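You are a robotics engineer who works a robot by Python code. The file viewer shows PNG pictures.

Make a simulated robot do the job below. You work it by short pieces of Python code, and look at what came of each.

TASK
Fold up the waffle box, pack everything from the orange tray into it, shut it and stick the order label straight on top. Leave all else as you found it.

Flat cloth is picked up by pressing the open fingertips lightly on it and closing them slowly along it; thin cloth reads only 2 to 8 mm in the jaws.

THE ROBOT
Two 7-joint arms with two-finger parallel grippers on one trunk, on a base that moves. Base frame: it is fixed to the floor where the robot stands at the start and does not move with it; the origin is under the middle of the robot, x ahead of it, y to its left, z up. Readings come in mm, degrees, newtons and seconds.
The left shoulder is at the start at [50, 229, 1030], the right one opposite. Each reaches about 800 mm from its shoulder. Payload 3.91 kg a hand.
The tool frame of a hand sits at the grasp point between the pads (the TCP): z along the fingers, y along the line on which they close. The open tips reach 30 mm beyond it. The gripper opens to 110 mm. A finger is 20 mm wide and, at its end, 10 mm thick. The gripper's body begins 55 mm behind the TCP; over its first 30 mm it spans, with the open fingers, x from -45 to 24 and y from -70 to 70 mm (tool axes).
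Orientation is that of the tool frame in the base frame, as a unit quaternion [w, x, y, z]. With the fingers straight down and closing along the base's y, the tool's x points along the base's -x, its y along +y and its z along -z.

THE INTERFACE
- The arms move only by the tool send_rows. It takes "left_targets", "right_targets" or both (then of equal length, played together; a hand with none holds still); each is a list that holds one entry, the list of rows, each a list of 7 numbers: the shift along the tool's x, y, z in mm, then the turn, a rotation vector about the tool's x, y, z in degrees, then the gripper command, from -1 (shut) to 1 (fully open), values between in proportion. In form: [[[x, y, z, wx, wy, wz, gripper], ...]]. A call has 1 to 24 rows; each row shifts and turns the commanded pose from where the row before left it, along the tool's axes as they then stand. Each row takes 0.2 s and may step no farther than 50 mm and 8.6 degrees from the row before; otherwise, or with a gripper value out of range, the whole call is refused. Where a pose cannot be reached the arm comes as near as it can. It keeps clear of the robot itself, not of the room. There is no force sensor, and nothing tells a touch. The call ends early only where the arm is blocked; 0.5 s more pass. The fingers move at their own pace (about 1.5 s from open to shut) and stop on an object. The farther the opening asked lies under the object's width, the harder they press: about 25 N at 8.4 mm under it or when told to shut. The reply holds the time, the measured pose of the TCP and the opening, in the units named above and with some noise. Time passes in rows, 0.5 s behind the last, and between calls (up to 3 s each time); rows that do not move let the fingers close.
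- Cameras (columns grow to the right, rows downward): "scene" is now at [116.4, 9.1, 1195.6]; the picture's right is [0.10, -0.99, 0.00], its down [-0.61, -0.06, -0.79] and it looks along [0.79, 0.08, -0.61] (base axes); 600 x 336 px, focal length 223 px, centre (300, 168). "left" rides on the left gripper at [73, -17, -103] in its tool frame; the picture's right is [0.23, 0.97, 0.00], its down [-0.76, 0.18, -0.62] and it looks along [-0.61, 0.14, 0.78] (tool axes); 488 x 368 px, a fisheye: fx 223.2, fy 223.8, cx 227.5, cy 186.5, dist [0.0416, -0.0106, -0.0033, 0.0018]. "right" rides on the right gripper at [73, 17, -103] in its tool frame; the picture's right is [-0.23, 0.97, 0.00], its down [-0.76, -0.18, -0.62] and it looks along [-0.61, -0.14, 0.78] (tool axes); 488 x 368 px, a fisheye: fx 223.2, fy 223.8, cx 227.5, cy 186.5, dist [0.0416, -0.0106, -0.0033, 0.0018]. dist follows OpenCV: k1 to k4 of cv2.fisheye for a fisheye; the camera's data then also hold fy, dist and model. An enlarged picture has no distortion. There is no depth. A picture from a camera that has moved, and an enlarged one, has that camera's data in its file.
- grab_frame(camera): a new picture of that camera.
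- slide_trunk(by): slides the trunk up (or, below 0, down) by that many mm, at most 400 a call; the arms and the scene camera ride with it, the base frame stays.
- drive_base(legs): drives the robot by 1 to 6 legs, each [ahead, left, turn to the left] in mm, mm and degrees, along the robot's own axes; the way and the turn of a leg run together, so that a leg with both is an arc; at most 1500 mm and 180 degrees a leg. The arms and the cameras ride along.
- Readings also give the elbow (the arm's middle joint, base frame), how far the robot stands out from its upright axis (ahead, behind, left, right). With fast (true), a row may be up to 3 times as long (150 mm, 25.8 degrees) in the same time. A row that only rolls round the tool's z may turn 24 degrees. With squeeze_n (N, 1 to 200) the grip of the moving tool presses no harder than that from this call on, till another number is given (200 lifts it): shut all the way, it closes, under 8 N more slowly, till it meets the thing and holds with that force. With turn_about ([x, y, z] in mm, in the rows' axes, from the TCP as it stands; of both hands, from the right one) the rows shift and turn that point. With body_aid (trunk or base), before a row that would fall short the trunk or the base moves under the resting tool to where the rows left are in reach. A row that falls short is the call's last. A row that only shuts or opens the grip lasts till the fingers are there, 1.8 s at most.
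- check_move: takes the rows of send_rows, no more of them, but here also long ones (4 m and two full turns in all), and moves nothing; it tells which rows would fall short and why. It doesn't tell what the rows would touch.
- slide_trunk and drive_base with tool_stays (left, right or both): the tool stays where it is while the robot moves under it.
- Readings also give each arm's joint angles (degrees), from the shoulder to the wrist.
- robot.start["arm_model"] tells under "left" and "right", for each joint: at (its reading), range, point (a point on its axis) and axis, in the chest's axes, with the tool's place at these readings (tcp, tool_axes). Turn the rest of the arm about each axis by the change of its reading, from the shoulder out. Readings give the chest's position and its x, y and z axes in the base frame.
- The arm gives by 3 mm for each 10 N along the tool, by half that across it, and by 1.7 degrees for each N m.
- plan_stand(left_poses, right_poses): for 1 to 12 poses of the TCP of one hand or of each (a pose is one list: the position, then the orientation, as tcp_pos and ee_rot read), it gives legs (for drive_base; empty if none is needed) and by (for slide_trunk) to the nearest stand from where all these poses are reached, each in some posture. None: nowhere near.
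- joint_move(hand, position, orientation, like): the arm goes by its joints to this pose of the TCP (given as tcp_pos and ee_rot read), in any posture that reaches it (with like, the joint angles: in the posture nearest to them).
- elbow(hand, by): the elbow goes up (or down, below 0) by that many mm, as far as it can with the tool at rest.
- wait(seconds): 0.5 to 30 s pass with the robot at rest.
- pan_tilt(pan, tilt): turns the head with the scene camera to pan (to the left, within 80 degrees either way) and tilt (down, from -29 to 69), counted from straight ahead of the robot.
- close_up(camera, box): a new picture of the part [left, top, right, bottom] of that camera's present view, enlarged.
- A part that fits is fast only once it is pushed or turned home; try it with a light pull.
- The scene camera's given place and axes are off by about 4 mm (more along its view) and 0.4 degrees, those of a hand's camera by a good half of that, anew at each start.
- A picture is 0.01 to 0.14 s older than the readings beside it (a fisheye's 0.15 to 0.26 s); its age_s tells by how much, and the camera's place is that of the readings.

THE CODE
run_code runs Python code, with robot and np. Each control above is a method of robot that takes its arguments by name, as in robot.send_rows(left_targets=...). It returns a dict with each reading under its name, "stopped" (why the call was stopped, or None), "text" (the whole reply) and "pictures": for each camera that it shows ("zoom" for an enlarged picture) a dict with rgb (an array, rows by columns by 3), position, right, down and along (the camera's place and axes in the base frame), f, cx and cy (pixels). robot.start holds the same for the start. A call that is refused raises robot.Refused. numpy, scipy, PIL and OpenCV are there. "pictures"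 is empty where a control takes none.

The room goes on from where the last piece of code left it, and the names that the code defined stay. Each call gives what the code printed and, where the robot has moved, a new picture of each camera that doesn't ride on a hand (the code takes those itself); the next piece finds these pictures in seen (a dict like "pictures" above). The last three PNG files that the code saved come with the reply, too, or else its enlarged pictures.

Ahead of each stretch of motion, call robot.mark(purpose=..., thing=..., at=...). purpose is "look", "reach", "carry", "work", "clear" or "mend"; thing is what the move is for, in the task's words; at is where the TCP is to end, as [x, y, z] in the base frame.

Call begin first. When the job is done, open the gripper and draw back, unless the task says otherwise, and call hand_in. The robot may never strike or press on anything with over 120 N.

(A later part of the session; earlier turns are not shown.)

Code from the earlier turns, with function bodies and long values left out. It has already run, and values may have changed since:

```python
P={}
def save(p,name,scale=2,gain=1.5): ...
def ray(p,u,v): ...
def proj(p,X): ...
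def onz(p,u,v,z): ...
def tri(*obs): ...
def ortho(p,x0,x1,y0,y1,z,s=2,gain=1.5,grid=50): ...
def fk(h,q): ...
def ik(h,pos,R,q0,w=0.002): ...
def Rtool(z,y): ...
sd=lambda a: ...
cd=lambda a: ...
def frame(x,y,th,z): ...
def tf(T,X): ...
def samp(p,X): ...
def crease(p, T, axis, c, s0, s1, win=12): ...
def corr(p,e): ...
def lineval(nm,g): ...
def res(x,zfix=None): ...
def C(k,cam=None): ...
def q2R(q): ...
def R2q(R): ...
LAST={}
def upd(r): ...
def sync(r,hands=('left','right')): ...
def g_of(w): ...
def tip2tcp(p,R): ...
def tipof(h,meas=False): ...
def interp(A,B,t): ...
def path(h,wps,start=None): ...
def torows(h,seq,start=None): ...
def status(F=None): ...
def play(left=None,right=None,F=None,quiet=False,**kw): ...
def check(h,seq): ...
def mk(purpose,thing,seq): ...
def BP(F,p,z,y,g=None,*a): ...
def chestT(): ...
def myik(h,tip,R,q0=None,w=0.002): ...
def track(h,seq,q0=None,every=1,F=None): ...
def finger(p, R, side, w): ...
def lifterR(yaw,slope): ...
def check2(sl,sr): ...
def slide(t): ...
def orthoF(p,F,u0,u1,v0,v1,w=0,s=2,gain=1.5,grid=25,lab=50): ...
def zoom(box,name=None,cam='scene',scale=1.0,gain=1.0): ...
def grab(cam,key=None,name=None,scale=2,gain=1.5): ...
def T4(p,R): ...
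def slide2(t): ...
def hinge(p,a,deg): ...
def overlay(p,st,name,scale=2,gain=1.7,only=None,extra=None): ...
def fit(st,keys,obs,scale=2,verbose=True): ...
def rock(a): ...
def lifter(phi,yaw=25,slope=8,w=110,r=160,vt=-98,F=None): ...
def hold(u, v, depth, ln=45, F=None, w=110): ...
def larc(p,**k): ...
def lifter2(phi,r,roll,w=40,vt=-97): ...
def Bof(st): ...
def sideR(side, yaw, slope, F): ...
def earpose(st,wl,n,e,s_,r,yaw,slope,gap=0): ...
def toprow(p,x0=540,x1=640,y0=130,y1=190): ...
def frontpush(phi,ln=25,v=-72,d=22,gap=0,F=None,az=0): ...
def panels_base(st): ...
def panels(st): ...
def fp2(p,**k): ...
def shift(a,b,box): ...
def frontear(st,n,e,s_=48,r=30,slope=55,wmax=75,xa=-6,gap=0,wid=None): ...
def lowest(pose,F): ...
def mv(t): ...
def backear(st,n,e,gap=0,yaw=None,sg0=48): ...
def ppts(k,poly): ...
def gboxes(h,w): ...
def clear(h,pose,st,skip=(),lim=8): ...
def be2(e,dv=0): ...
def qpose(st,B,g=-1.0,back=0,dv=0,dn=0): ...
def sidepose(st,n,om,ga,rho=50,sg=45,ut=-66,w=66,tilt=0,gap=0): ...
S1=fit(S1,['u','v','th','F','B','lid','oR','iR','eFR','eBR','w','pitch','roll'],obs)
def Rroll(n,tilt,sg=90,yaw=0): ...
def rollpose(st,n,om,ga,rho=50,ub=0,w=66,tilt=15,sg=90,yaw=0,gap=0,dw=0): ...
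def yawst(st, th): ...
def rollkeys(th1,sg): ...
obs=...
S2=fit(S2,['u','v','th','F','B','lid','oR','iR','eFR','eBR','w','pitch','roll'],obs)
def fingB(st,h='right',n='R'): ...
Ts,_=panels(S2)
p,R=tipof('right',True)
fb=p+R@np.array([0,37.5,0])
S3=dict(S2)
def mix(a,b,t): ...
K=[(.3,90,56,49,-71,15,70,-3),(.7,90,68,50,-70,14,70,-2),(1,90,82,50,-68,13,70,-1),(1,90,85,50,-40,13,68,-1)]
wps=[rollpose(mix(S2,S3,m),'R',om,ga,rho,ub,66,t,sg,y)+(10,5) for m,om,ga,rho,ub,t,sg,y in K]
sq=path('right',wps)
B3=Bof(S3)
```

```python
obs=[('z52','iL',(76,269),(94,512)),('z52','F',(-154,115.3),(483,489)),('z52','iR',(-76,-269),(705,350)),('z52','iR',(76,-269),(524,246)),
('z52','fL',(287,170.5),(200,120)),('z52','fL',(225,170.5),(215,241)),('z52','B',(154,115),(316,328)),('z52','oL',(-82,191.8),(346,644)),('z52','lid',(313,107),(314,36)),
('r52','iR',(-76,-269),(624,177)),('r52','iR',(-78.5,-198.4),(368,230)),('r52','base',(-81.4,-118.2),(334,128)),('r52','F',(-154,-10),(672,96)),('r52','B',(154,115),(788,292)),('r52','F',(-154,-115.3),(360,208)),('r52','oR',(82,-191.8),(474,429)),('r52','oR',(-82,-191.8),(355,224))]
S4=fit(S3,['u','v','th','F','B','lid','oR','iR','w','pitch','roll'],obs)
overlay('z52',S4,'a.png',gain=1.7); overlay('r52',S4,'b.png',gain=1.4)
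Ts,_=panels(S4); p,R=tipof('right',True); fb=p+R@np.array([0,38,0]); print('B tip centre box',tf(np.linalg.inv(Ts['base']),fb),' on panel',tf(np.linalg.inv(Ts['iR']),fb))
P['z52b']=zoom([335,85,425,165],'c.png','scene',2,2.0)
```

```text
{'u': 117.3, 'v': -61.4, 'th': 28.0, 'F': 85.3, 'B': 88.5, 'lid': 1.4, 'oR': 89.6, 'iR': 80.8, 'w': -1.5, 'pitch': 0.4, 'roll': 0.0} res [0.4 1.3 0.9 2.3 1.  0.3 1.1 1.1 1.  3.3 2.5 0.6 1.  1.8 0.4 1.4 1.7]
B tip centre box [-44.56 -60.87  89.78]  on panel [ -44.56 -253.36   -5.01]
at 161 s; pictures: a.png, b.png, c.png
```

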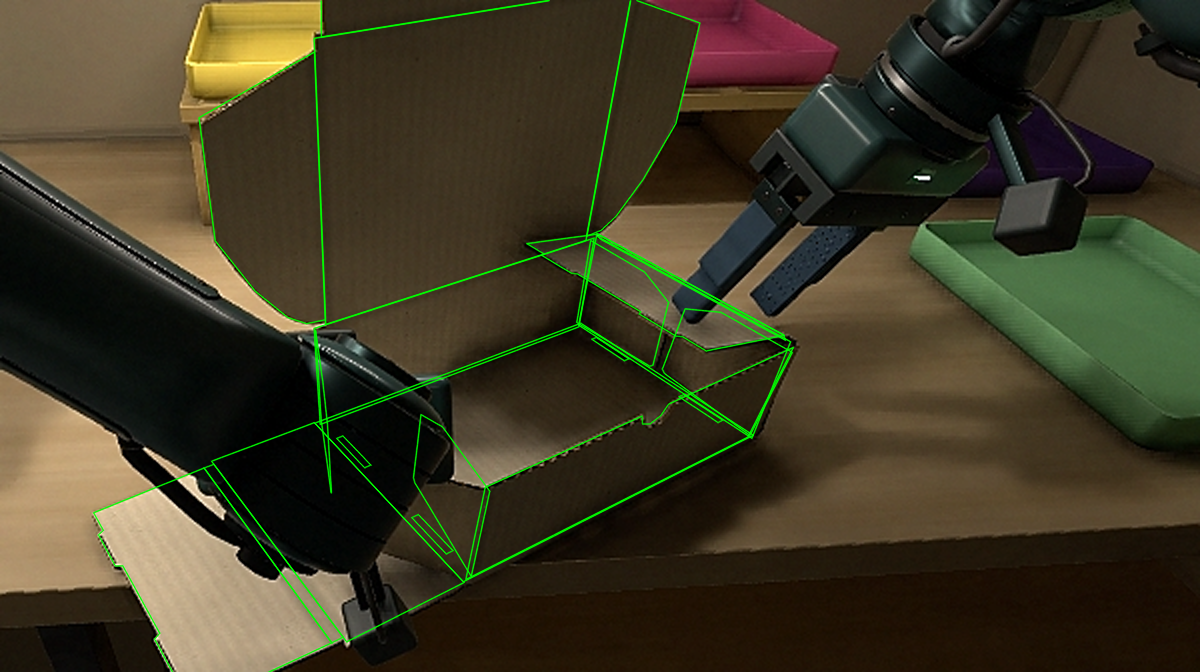

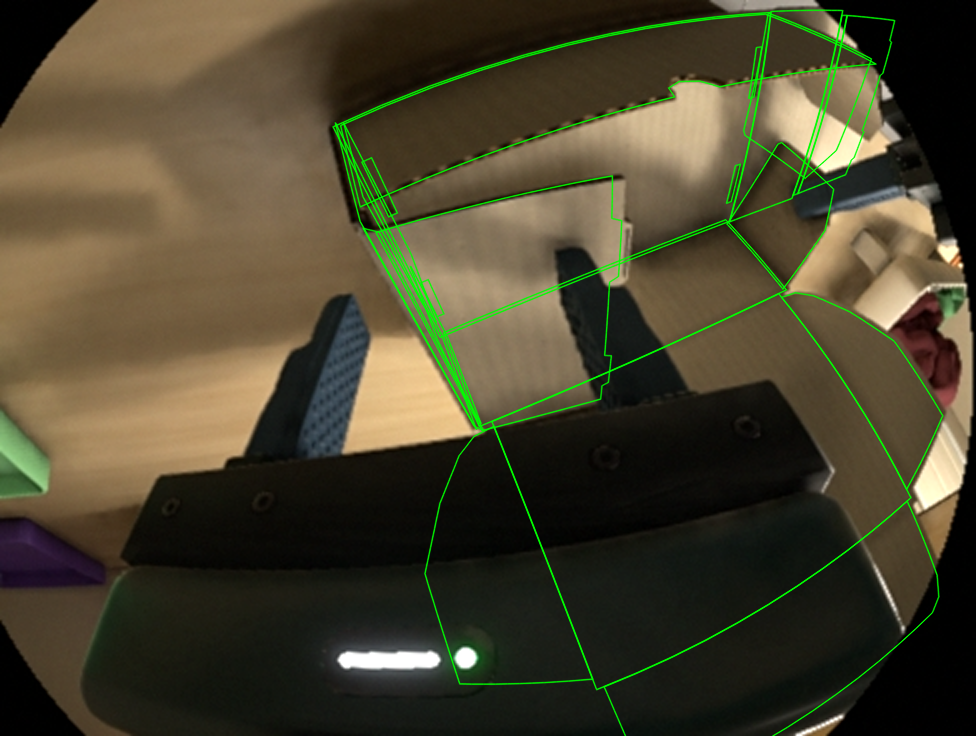

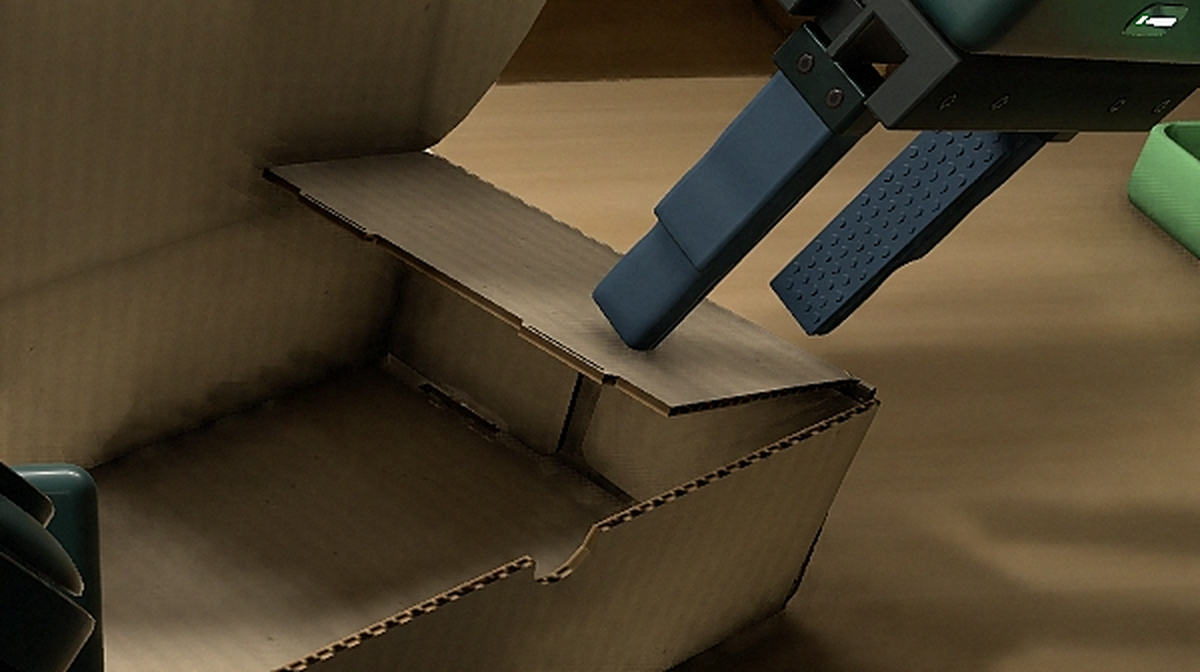

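```python
def rollpinch(st,n,ga,rho,ub,tilt,sg,yaw=0,agap=0.5,om=90):
    s=1 if n=='L' else -1
    Bi=np.linalg.inv(Bof(st))
    lo,hi=2,110
    for _ in range(30):
        w=(lo+hi)/2
        p,R,g=rollpose(st,n,om,ga,rho,ub,w,tilt,sg,yaw)
        a=tf(Bi,p+R@np.array([0,s*w/2,0]))
        if s*a[1]-121.2>agap: hi=w
        else: lo=w
    return (p,R,g),w,a
S5=dict(S4); S5.update(w=0,pitch=0,roll=0,oR=90); S5=yawst(S5,28.8); B3=Bof(S5)
wps=[rollpose(S5,'R',90,88,51,-24,66,13,66,-2)+(10,5)]
for ga,rho in [(98,50),(108,49),(118,48),(128,47),(138,46)]:
    pz,w,a=rollpinch(S5,'R',ga,rho,-24,min(13,(180-ga)*.25),66,-1.5,agap=1+(140-ga)*0.08)
    print(ga,round(w,1),np.round(a,1)); wps.append(pz+(10,5))
sq=path('right',wps); print(len(sq)); check('right',sq); track('right',sq,every=3)
```

```text
98 59.5 [ -25.6 -125.6   61.9]
108 57.4 [ -25.6 -124.8   53.9]
118 54.0 [ -25.5 -124.    46.5]
128 49.1 [ -25.4 -123.2   40. ]
138 42.6 [ -25.2 -122.4   36.8]
8
right every row is in reach
0 0.0 [ 107   54  -96   88  -71   74 -171] elb [-186 -392  232] wr [  73 -246  276]
3 0.0 [  95   52  -81   86  -78   77 -171] elb [-170 -384  198] wr [  85 -240  264]
6 0.0 [  84   51  -69   86  -86   81 -171] elb [-167 -382  160] wr [  86 -242  241]
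7 0.0 [  84   51  -70   87  -88   80 -171] elb [-167 -383  161] wr [  84 -236  238]
at 161 s; pictures: scene
```

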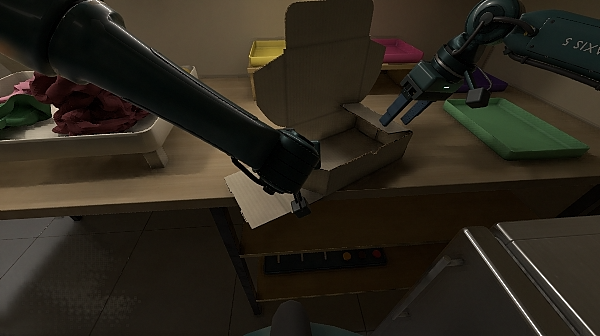

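```python
wps=[rollpose(S5,'R',90,88,51,-24,66,13,66,-2)+(10,5)]
for ga,rho,w in [(98,50,61),(108,49,57.5),(118,48,54),(128,47,49),(138,46,42.6)]:
    wps.append(rollpose(S5,'R',90,ga,rho,-24,w,min(13,(180-ga)*.25),66,-1.5)+(12,5))
sq=path('right',wps); print([round((s[2]+1)*55,1) for s in sq])
mk('work','waffle box right inner wall',sq); play(right=sq+[sq[-1]],F=B3)
P['z53']=zoom([260,40,460,220],'a.png','scene',2,1.7)
grab('right','r53','b.png',2,1.4)
S5.update(oR=90,iR=138)
overlay('z53',S5,'a.png',gain=1.7); overlay('r53',S5,'c.png',gain=1.4)
```

```text
[66.0, 66.0, 66.0, 61.0, 57.5, 54.0, 49.0, 42.6]
left tip [ 33.9 137.3  39.7] meas-cmd [-0.   0.4  2.1] rot [0.3 0.4 0.2] w 2.7 q [ 127    4 -126  116 -124   69  -54] elb [ 349 -132 1204]
right tip [-22.7 -99.3  42.6] meas-cmd [2. 2. 2.] rot [0.4 0.2 0.7] w 43.4 q [  98   52  -90   86  -78   72 -172] elb [ 346 -825 1056]
at 163 s; pictures: scene, b.png, a.png, c.png
```

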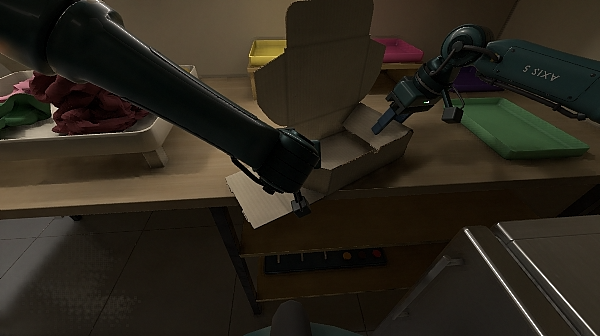

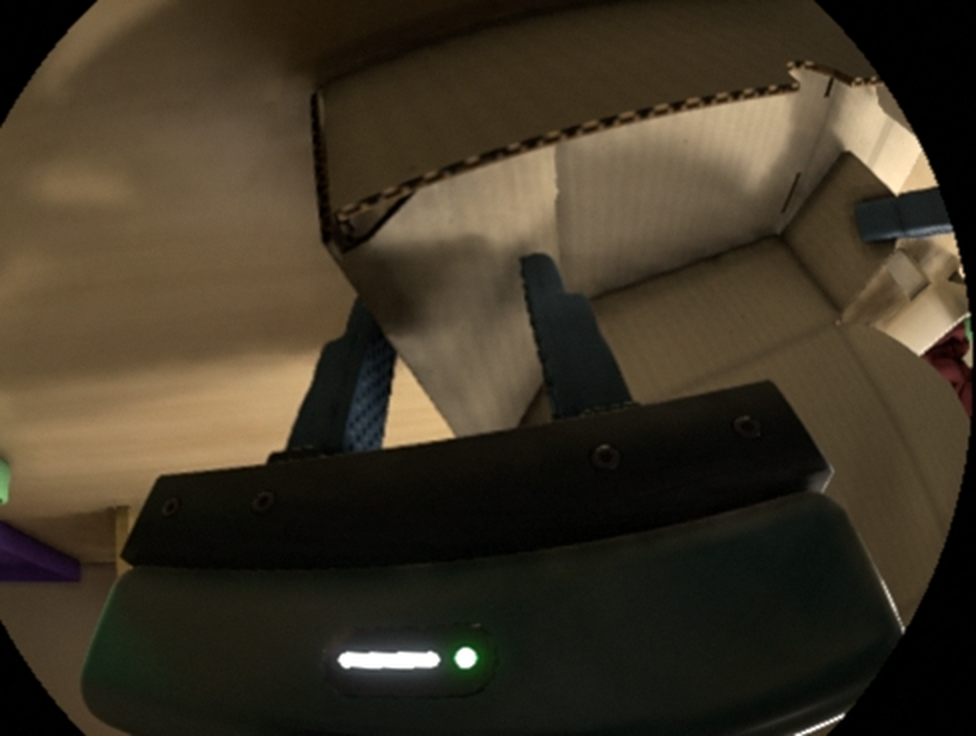

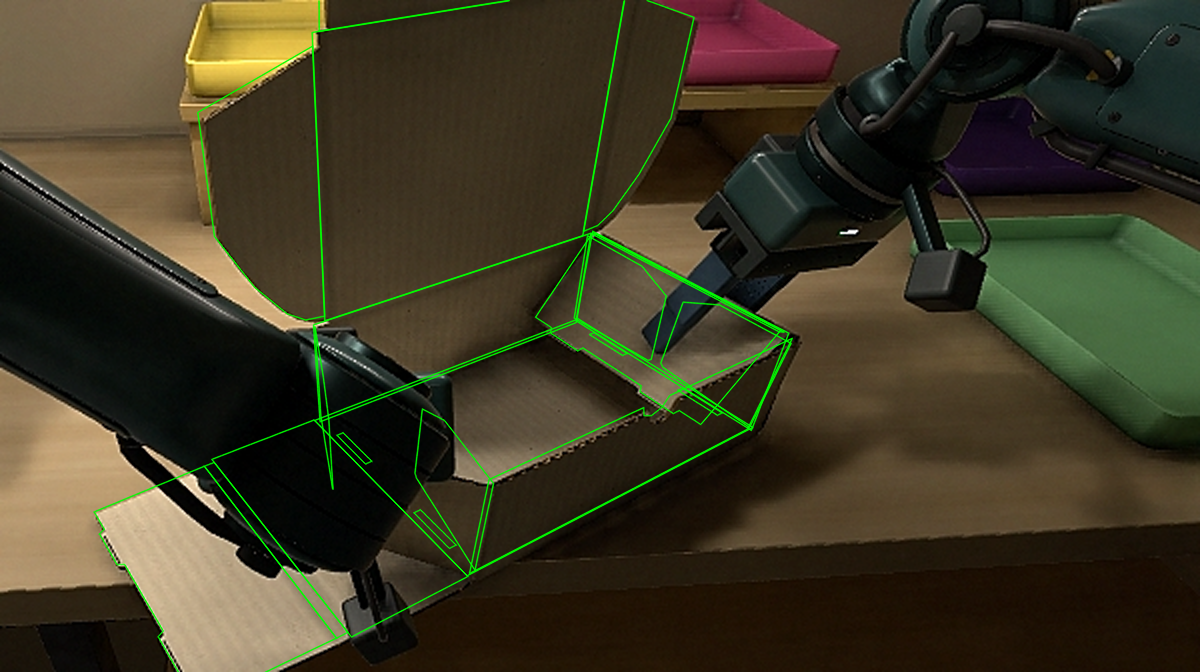

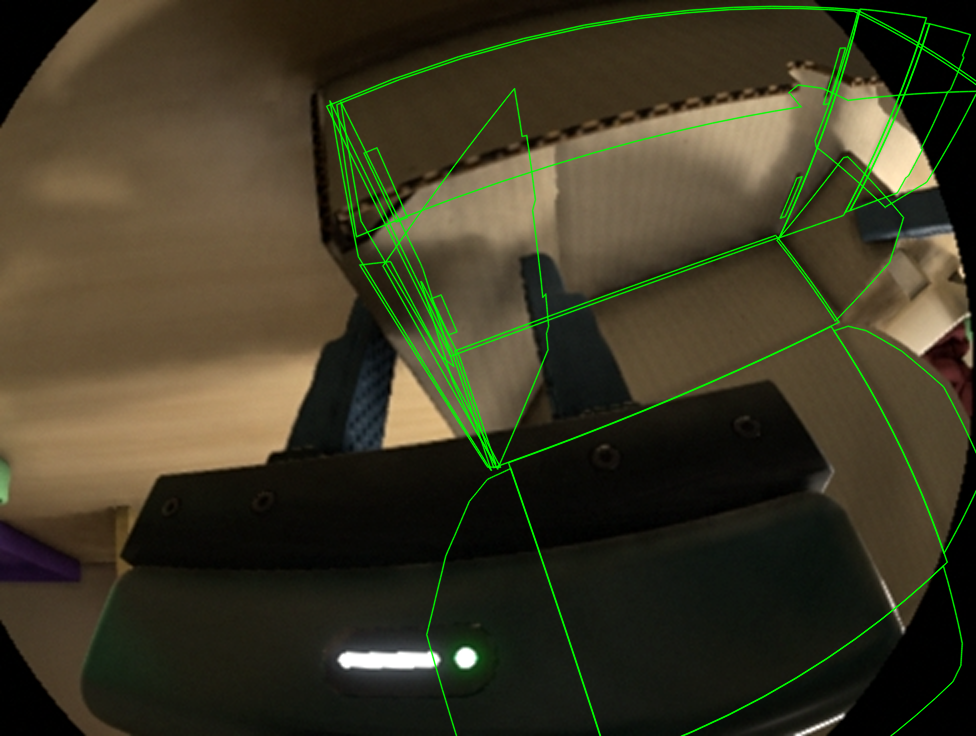

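```python
obs=[('z53','iL',(76,269),(95,513)),('z53','F',(-154,115.3),(487,487)),('z53','iR',(76,-269),(534,311)),('z53','oR',(-82,-191.8),(797,339)),
('z53','fL',(287,170.5),(202,122)),('z53','fL',(225,170.5),(216,241)),('z53','B',(154,115),(317,328)),('z53','oL',(-82,191.8),(349,641)),('z53','lid',(313,107),(316,36)),('z53','base',(-81.4,-118.2),(753,433)),
('r53','iR',(-78.5,-198.4),(353,248)),('r53','base',(-81.4,-118.2),(320,92)),('r53','F',(-154,-10),(796,88)),('r53','B',(154,115),(837,323)),('r53','F',(-154,-115.3),(338,218)),('r53','oR',(-82,-191.8),(330,240)),('r53','base',(81.4,115),(779,236))]
S6=fit(S5,['u','v','th','F','B','lid','oR','iR','w'],obs)
S6['w']=0
B3=Bof(S6); status(B3)
print(tf(np.linalg.inv(B3),tipof('right')[0]))
```

```text
{'u': 116.7, 'v': -62.9, 'th': 28.2, 'F': 85.1, 'B': 87.2, 'lid': 3.8, 'oR': 86.8, 'iR': 129.5, 'w': -2.0} res [0.9 1.3 1.2 0.8 1.7 0.5 1.4 1.  1.2 1.9 1.5 1.3 1.4 1.9 2.6 0.8 3.1]
left tip [ 35.3 137.5  39.7] meas-cmd [-0.   0.4  2.1] rot [0.3 0.4 0.2] w 2.7 q [ 127    4 -126  116 -124   69  -54] elb [ 349 -132 1204]
right tip [-18.8 -99.7  42.6] meas-cmd [2.  2.1 2. ] rot [0.4 0.2 0.7] w 43.4 q [  98   52  -90   86  -78   72 -172] elb [ 346 -825 1056]
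[ -20.77 -101.73   40.65]
at 163 s; pictures: none, as the robot has not moved
```

```python
def wallpose(st,n,u,wz,w,tilt=0,sg=66,dv=0,yaw=0):
    s=1 if n=='L' else -1
    B=Bof(st); return (tf(B,np.array([u,s*(115+dv),wz])),B[:3,:3]@Rroll(n,tilt,sg,yaw),g_of(w) if w>0 else -1.0)
wps=[]
for dv,wz,w,t in [(-9,36,35,8),(-5.5,33,28,6),(-2.5,31,22,4),(0,30,16,2),(1.8,29,11,0),(2,28,6,0),(2,27,0,0)]:
    wps.append(wallpose(S6,'R',-21,wz,w,t,66,dv,-0.7)+(12,5))
wps+= [wallpose(S6,'R',-21,27,0,0,66,2,-0.7)+(12,5)]
sq=path('right',wps); sq=sq+[sq[-1]]; print(len(sq),[round((s[2]+1)*55,1) for s in sq]); check('right',sq)
mk('work','waffle box right inner wall',sq); play(right=sq,F=B3)
P['z54']=zoom([300,70,440,190],'a.png','scene',2,2.0)
grab('right','r54','b.png',2,1.6)
```

```text
9 [35.0, 28.0, 22.0, 16.0, 11.0, 6.0, 0.0, 0.0, 0.0]
right every row is in reach
left tip [ 34.2 137.2  39.4] meas-cmd [-1.1  0.2  1.8] rot [ 0.1  0.5 -0. ] w 2.7 q [ 127    4 -126  116 -125   68  -54] elb [ 348 -130 1207]
right tip [ -18.3 -111.3   35.3] meas-cmd [2.7 5.7 8.3] rot [ 1.4 -0.3  0.5] w 20.6 q [  99   52  -92   90  -87   71 -170] elb [ 344 -827 1058]
at 165 s; pictures: scene, a.png, b.png
```

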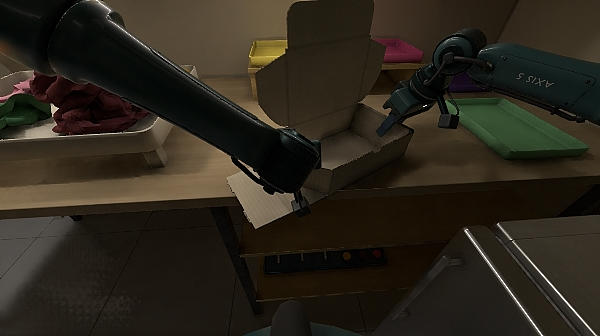

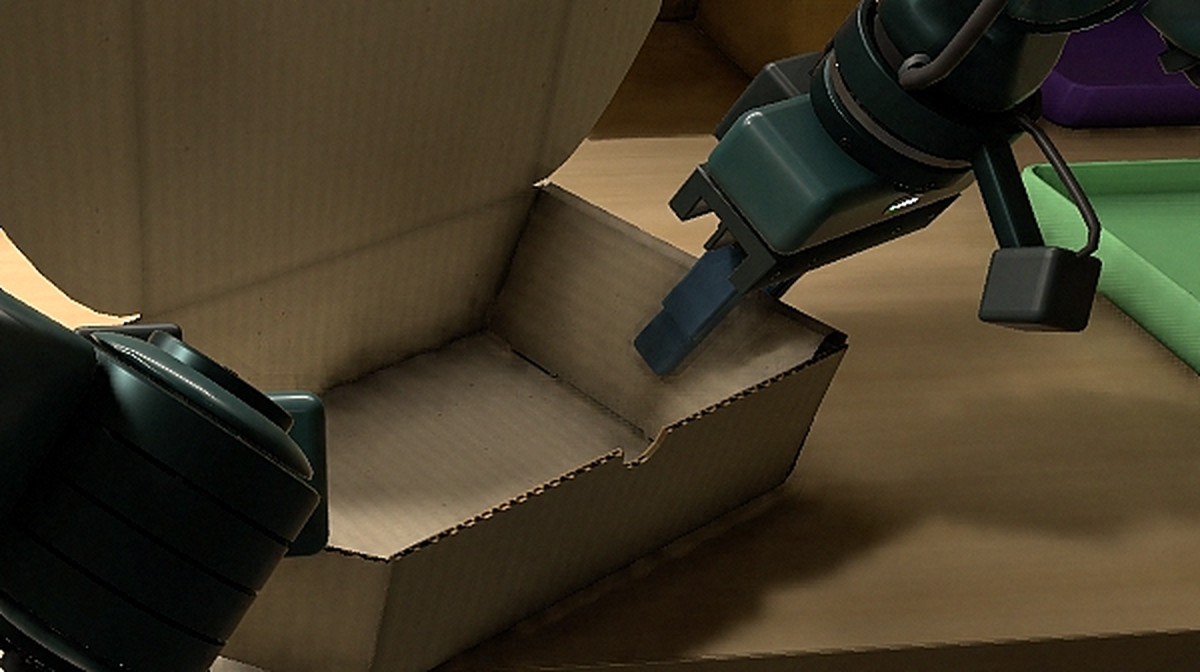

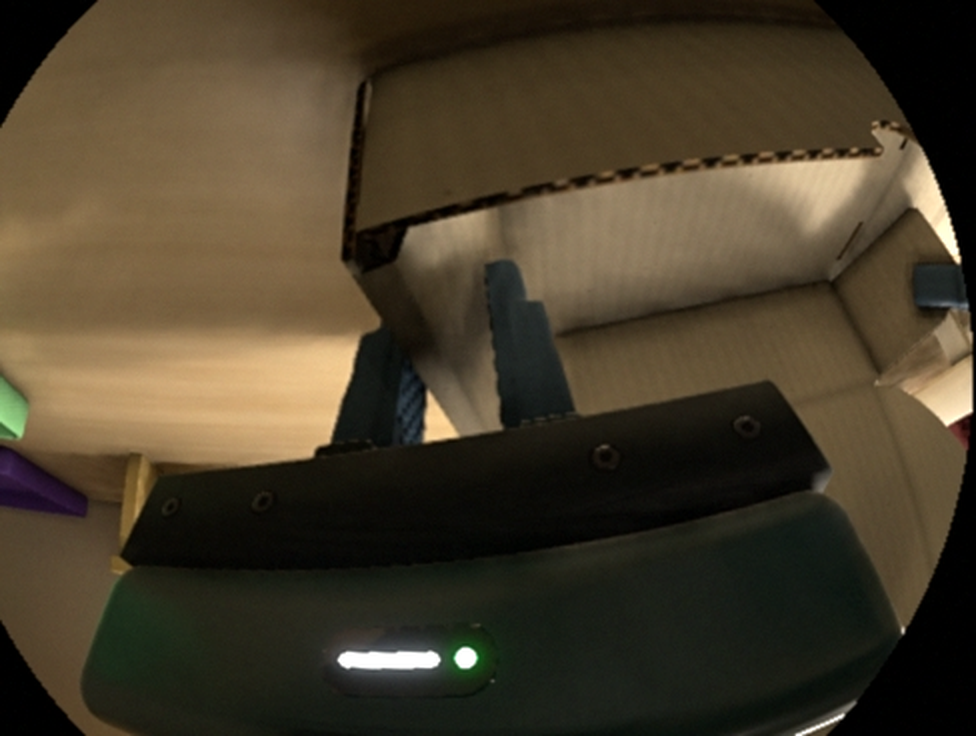

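```python
wps=[wallpose(S6,'R',-21,31,0,2,66,0,-0.7)+(12,5),wallpose(S6,'R',-21,35,0,3,66,0.5,-0.7)+(12,5),wallpose(S6,'R',-21,36,0,3,66,1.5,-0.7)+(12,5)]
sq=path('right',wps); sq=sq+[sq[-1]]
mk('work','waffle box right inner wall',sq); play(right=sq,F=B3)
P['z55']=zoom([300,70,440,190],'a.png','scene',2,2.0)
grab('right','r55','b.png',2,1.6)
```

```text
left tip [ 33.9 137.3  38.7] meas-cmd [-1.4  0.3  1.1] rot [-0.1  0.2 -0.2] w 2.7 q [ 127    4 -126  116 -125   68  -54] elb [ 352 -132 1206]
right tip [ -18.2 -113.2   35. ] meas-cmd [ 2.8  3.3 -1. ] rot [0.4 0.1 0.4] w 18.0 q [  99   52  -92   89  -85   71 -171] elb [ 344 -824 1059]
at 166 s; pictures: scene, a.png, b.png
```

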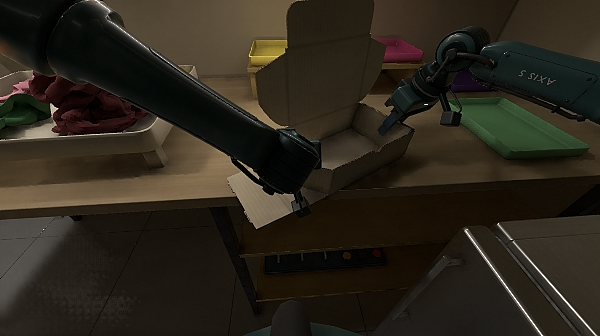

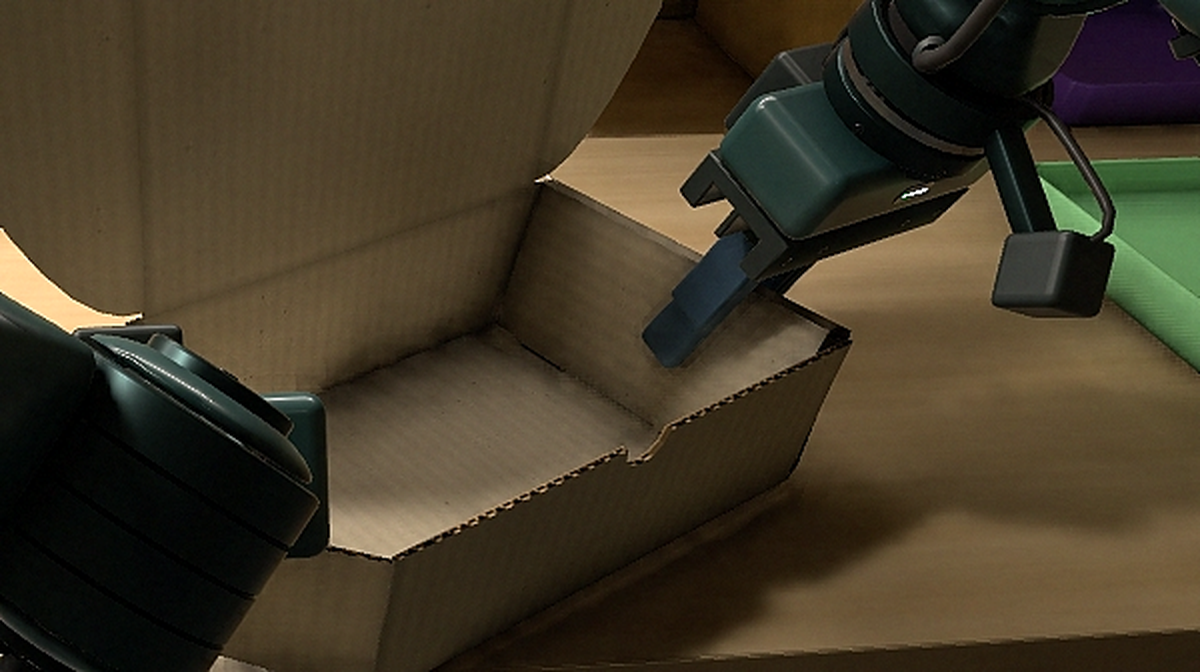

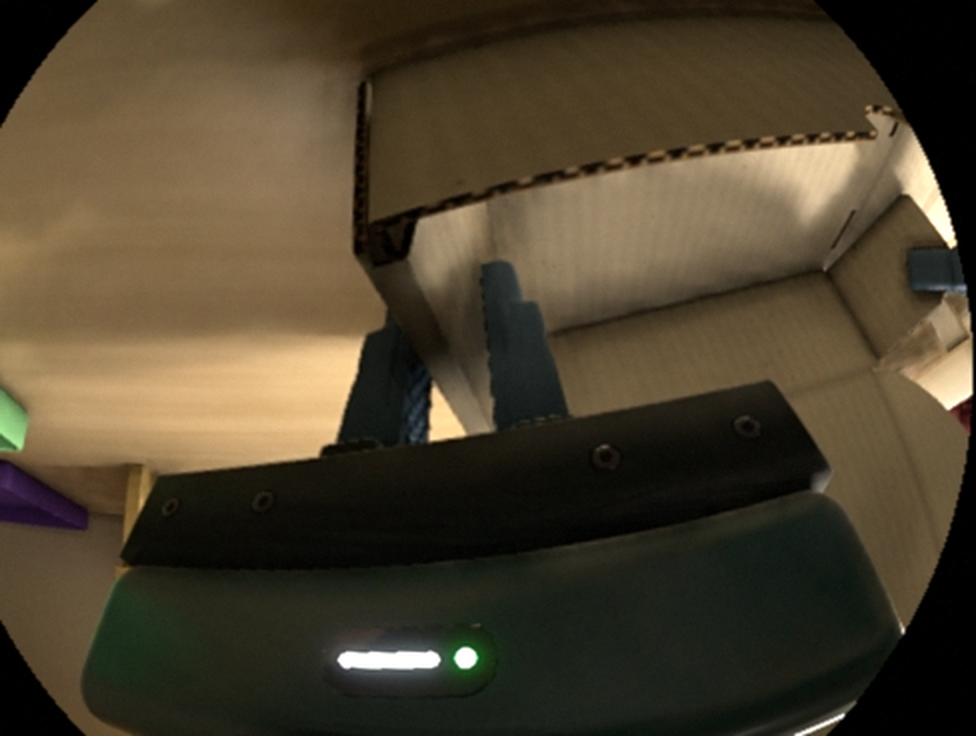

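```python
P['zr55']=zoom([160,75,280,165],'a.png','right',2,2.2)
P['z55b']=zoom([345,115,395,155],'b.png','scene',2,2.5)
P['z55c']=zoom([380,115,430,160],'c.png','scene',2,2.5)
```

```text
at 166 s; pictures: a.png, b.png, c.png
```

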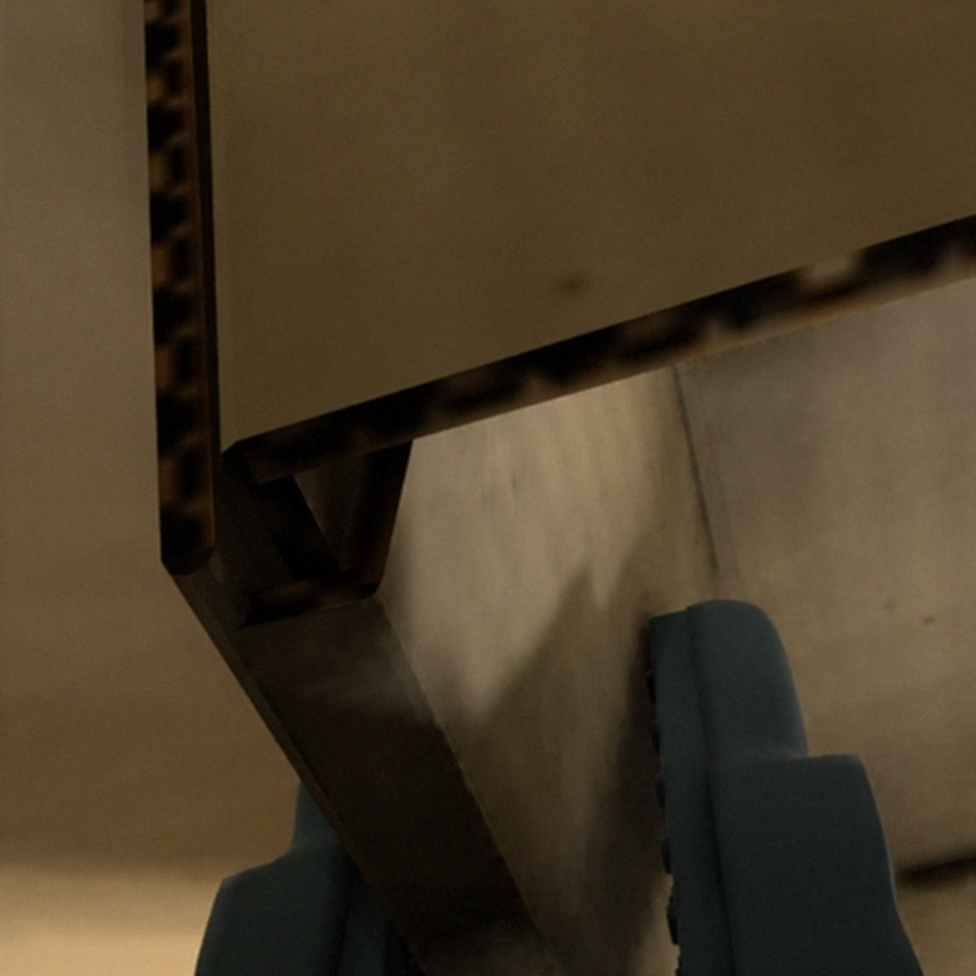

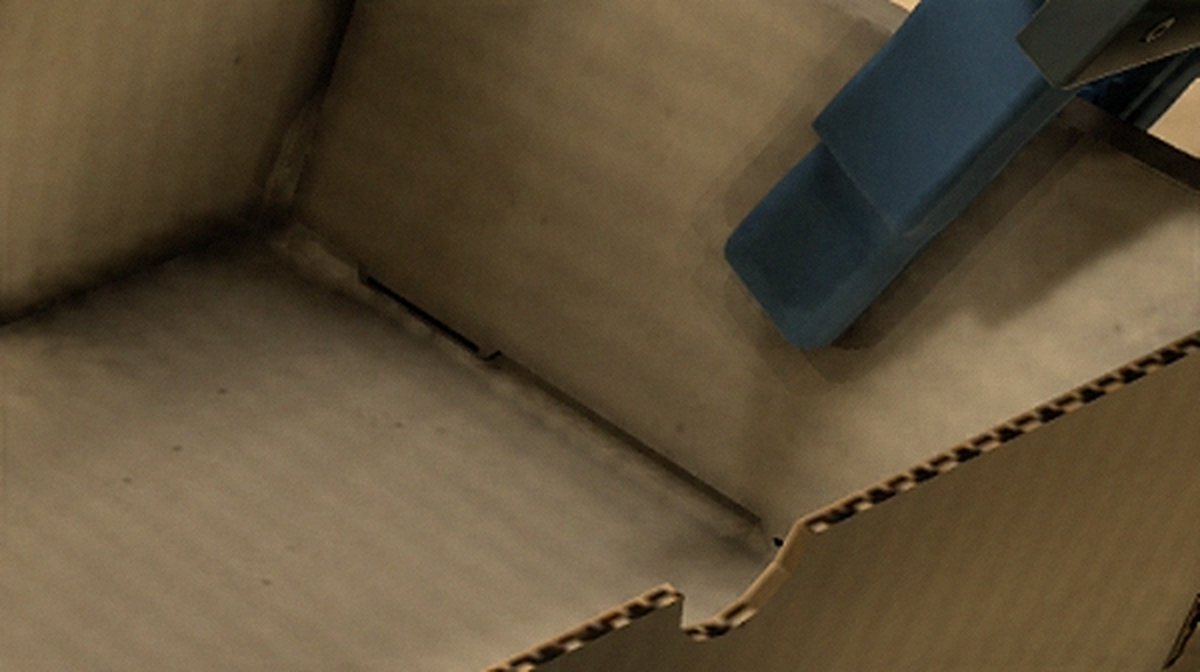

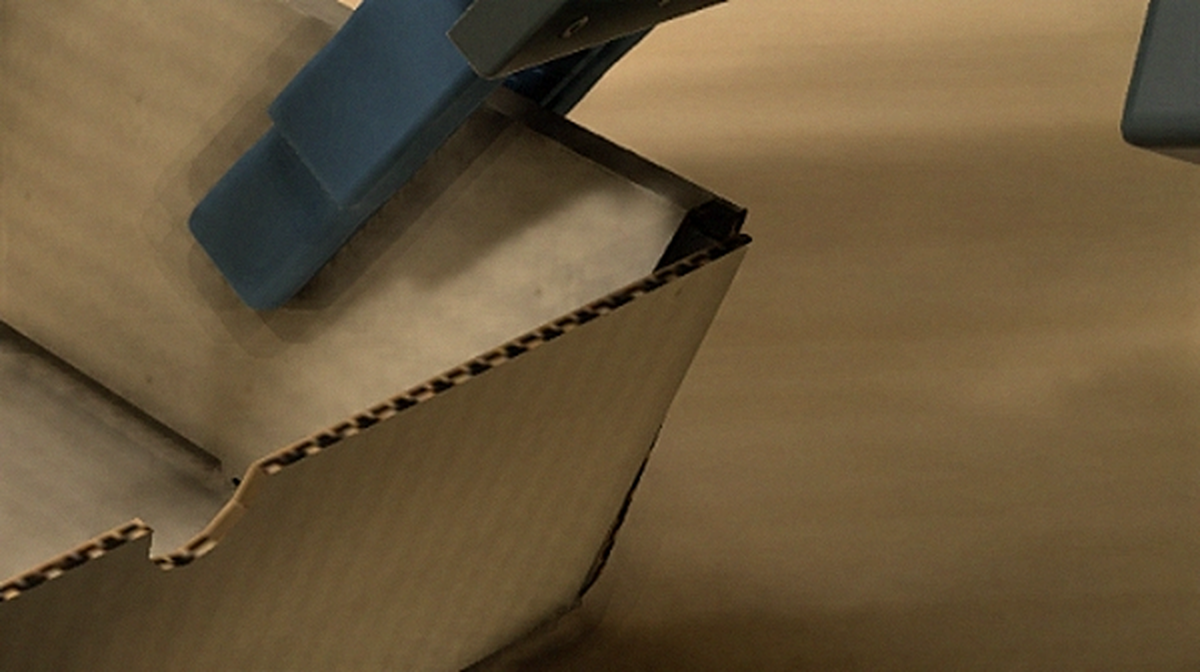

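```python
wps=[]
for dv,wz,w,t in [(-4,35,27,2),(-8,31,33,0),(-8.5,23,33,-2),(-8.5,16,33,-3),(-5.5,16,27,-1.5),(-3,17,22,.5),(-.5,18,17,2),(1.5,19,12,3),(2,19.5,7,3),(2,19.5,0,2),(2,19,0,0)]:
    wps.append(wallpose(S6,'R',-21,wz,w,t,67,dv,-0.7)+(12,5))
sq=path('right',wps); sq=sq+[sq[-1]]; print(len(sq)); check('right',sq)
S7=dict(S6); S7.update(oR=90,iR=178)
print(clear('right',wps[3][:3],S7,lim=10))
```

```text
12
right every row is in reach
['eFR/tip-:6.3', 'eFR/fin-:4.2', 'oR/tip-:1.8', 'oR/fin-:-0.1', 'sR/fin-:-0.0', 'iR/tip-:9.2', 'iR/fin-:6.5']
at 166 s; pictures: scene
```

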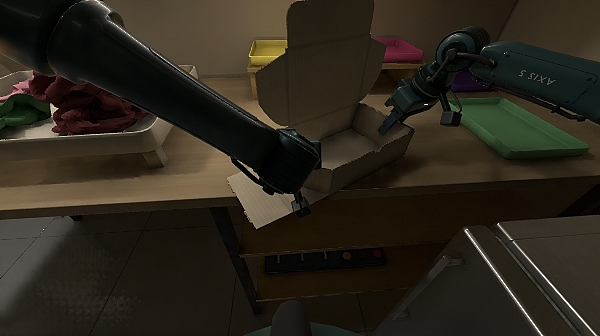

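```python
mk('work','waffle box right inner wall',sq); play(right=sq,F=B3)
P['zr56']=zoom([140,40,300,200],'a.png','right',2,2.2)
P['z56b']=zoom([340,105,430,165],'b.png','scene',2,2.5)
```

```text
left tip [ 33.6 137.5  38.8] meas-cmd [-1.7  0.4  1.2] rot [-0.1  0.4 -0.4] w 2.7 q [ 127    4 -126  116 -125   68  -54] elb [ 352 -132 1206]
right tip [ -20.1 -118.1   20.4] meas-cmd [ 0.9 -1.1  1.4] rot [-0.1 -0.2  0.5] w 8.9 q [  98   52  -93   90  -89   71 -169] elb [ 346 -826 1056]
at 170 s; pictures: scene, a.png, b.png
```

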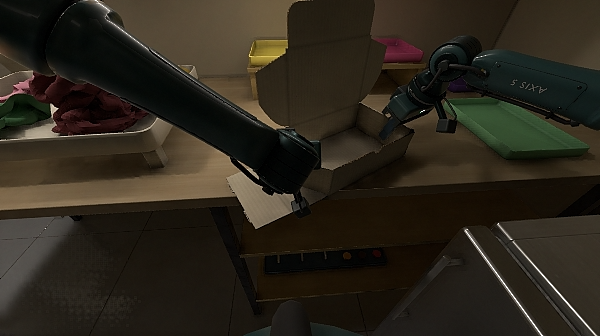

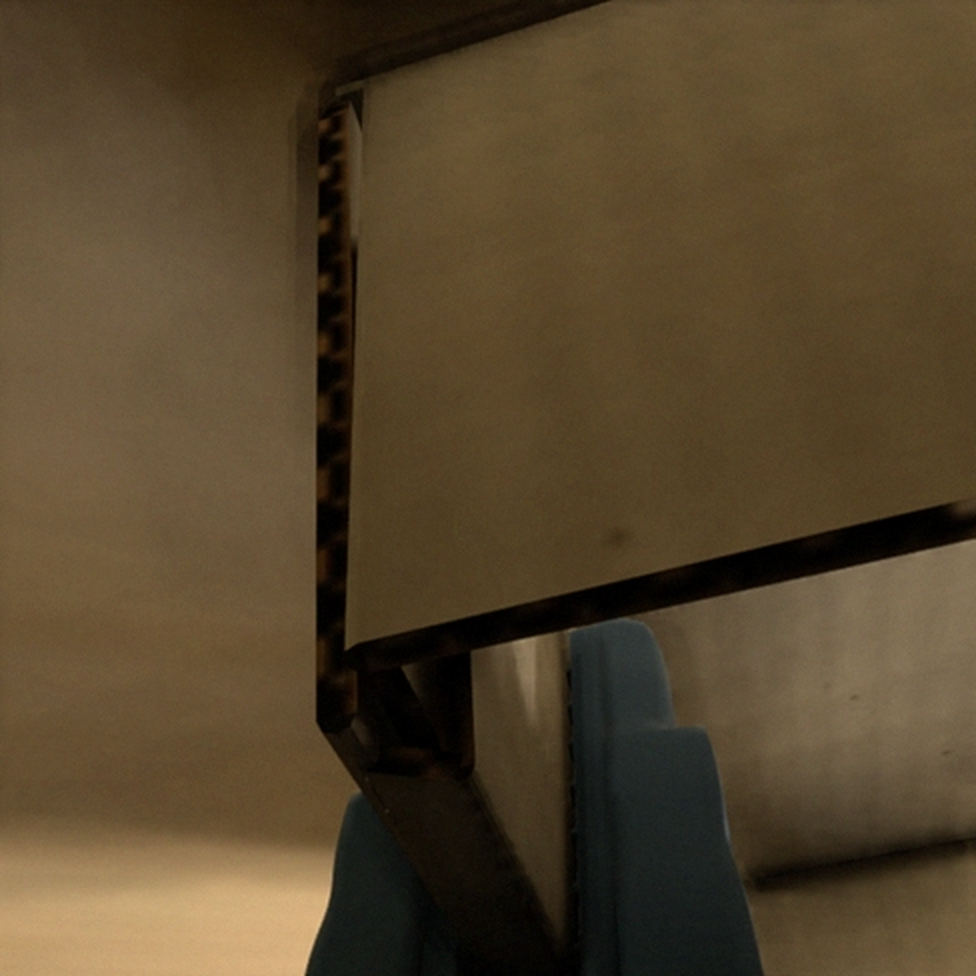

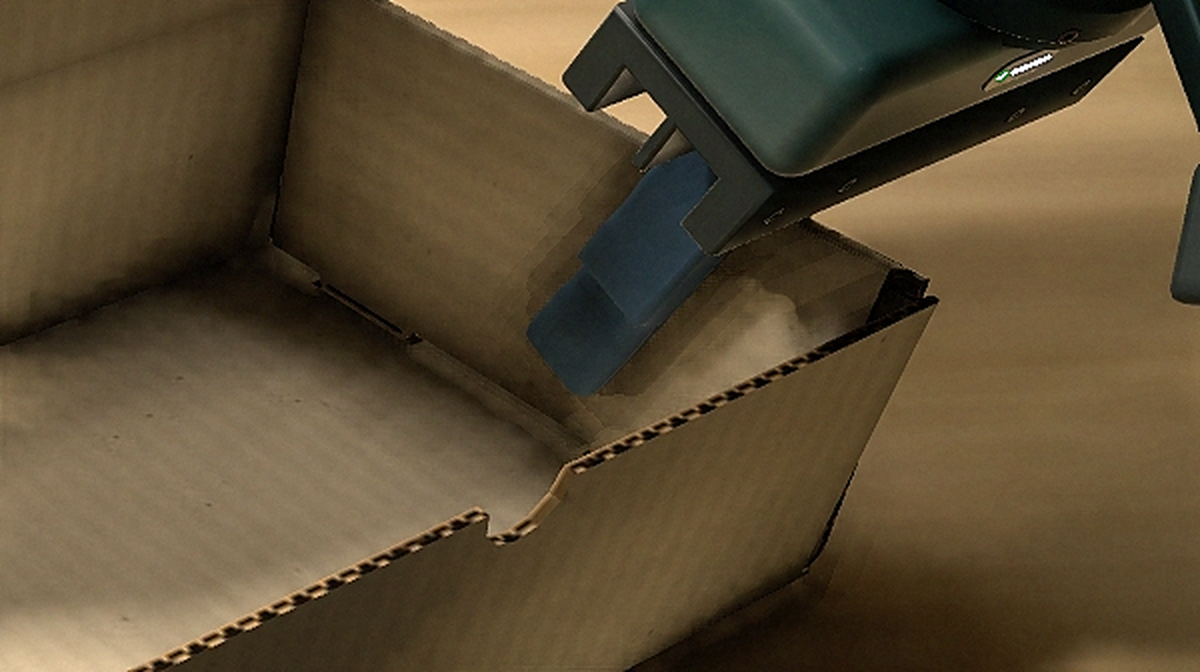

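```python
print(LAST.keys()); print(LAST.get('text'))
P['z56c']=zoom([352,120,382,142],'b.png','scene',2,3)
P['zr56b']=zoom([170,130,240,190],'a.png','right',2,3.2)
```

```text
dict_keys(['stopped', 'text', 'time_s', 'left_tcp_pos', 'left_ee_rot', 'left_width', 'left_joint angles', 'left_elbow', 'right_tcp_pos', 'right_ee_rot', 'right_width', 'right_joint angles', 'right_elbow', 'trunk travel left (down, up)', 'robot x, y, heading', 'stands out', 'chest position', 'chest axes', 'head pan, tilt', "left joints allow a turn about the tool's z of", "right joints allow a turn about the tool's z of"])
time_s: 169.7
left_tcp_pos: [536.9, -351.6, 909.3]
left_ee_rot: [0.467, -0.031, 0.884, 0.014]
left_width: 2.7
left_joint angles: [127.2, 3.7, -125.5, 116.4, -125.1, 68.5, -54.2]
left_elbow: [351.7, -132.2, 1206.3]
right_tcp_pos: [643.4, -600.8, 901.6]
right_ee_rot: [0.193, -0.272, 0.941, 0.055]
right_width: 8.9
right_joint angles: [98.1, 51.8, -92.8, 90.2, -89.2, 70.9, -169.4]
right_elbow: [346.3, -825.6, 1055.7]
right joints allow a turn about the tool's z of: [340.0, 0.0]
trunk travel left (down, up): [-250.0, 253.0]
robot x, y, heading: [57.0, -384.4, 3.7]
stands out: [594.0, 295.0, 304.0, 523.0]
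chest position: [59.9, -382.8, 1028.0]
chest axes: [[0.9979, 0.0654, 0.0008], [-0.0654, 0.9979, 0.0], [-0.0008, -0.0001, 1.0]]
head pan, tilt: [-4.0, 41.9]
at 170 s; pictures: b.png, a.png
```

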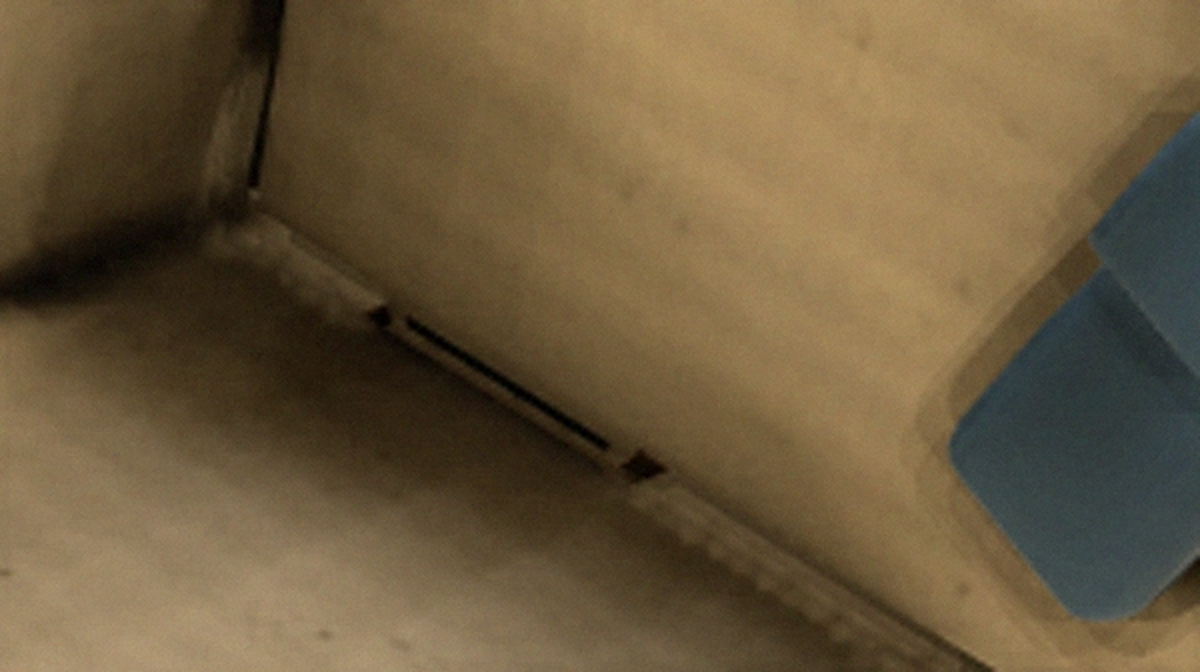

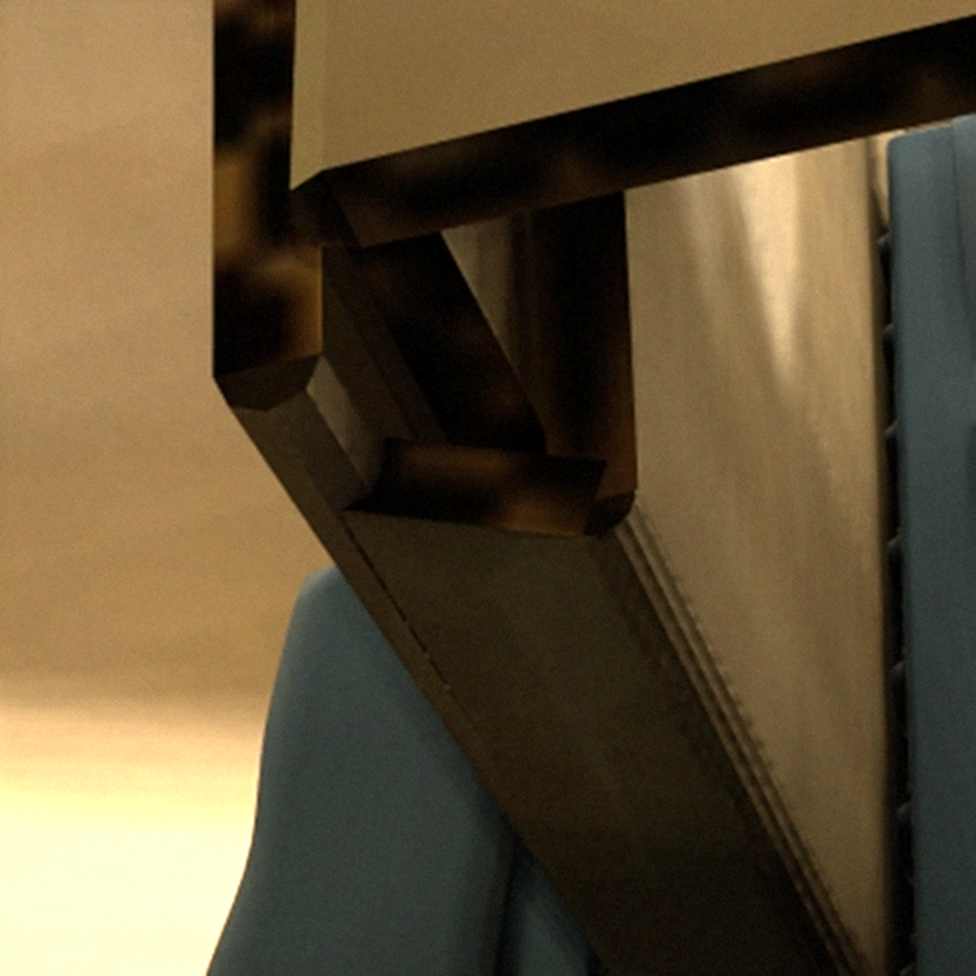

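```python
wps=[wallpose(S6,'R',-21,wz,4.5,0,67,2,-0.7)+(12,5) for wz in (17,13,9,7)]
sq=path('right',wps); sq=sq+[sq[-1]]
mk('work','waffle box right inner wall',sq); play(right=sq,F=B3)
print(LAST['text'][:200])
P['z57c']=zoom([352,120,382,142],'b.png','scene',2,3)
P['zr57b']=zoom([170,130,240,190],'a.png','right',2,3.2)
```

```text
left tip [ 33.6 137.5  38.8] meas-cmd [-1.7  0.4  1.2] rot [-0.1  0.4 -0.4] w 2.7 q [ 127    4 -126  116 -125   68  -54] elb [ 352 -132 1206]
right tip [ -20.5 -116.8   18.6] meas-cmd [ 0.5  0.2 11.6] rot [-0.2 -0.4  0.6] w 9.5 q [  98   52  -93   90  -90   70 -170] elb [ 347 -827 1056]
time_s: 170.8
left_tcp_pos: [536.9, -351.6, 909.3]
left_ee_rot: [0.467, -0.031, 0.884, 0.014]
left_width: 2.7
left_joint angles: [127.1, 3.7, -125.5, 116.2, -125.1, 68.4, -54.3]
left_elbow: [351.7, -1
at 171 s; pictures: scene, b.png, a.png
```

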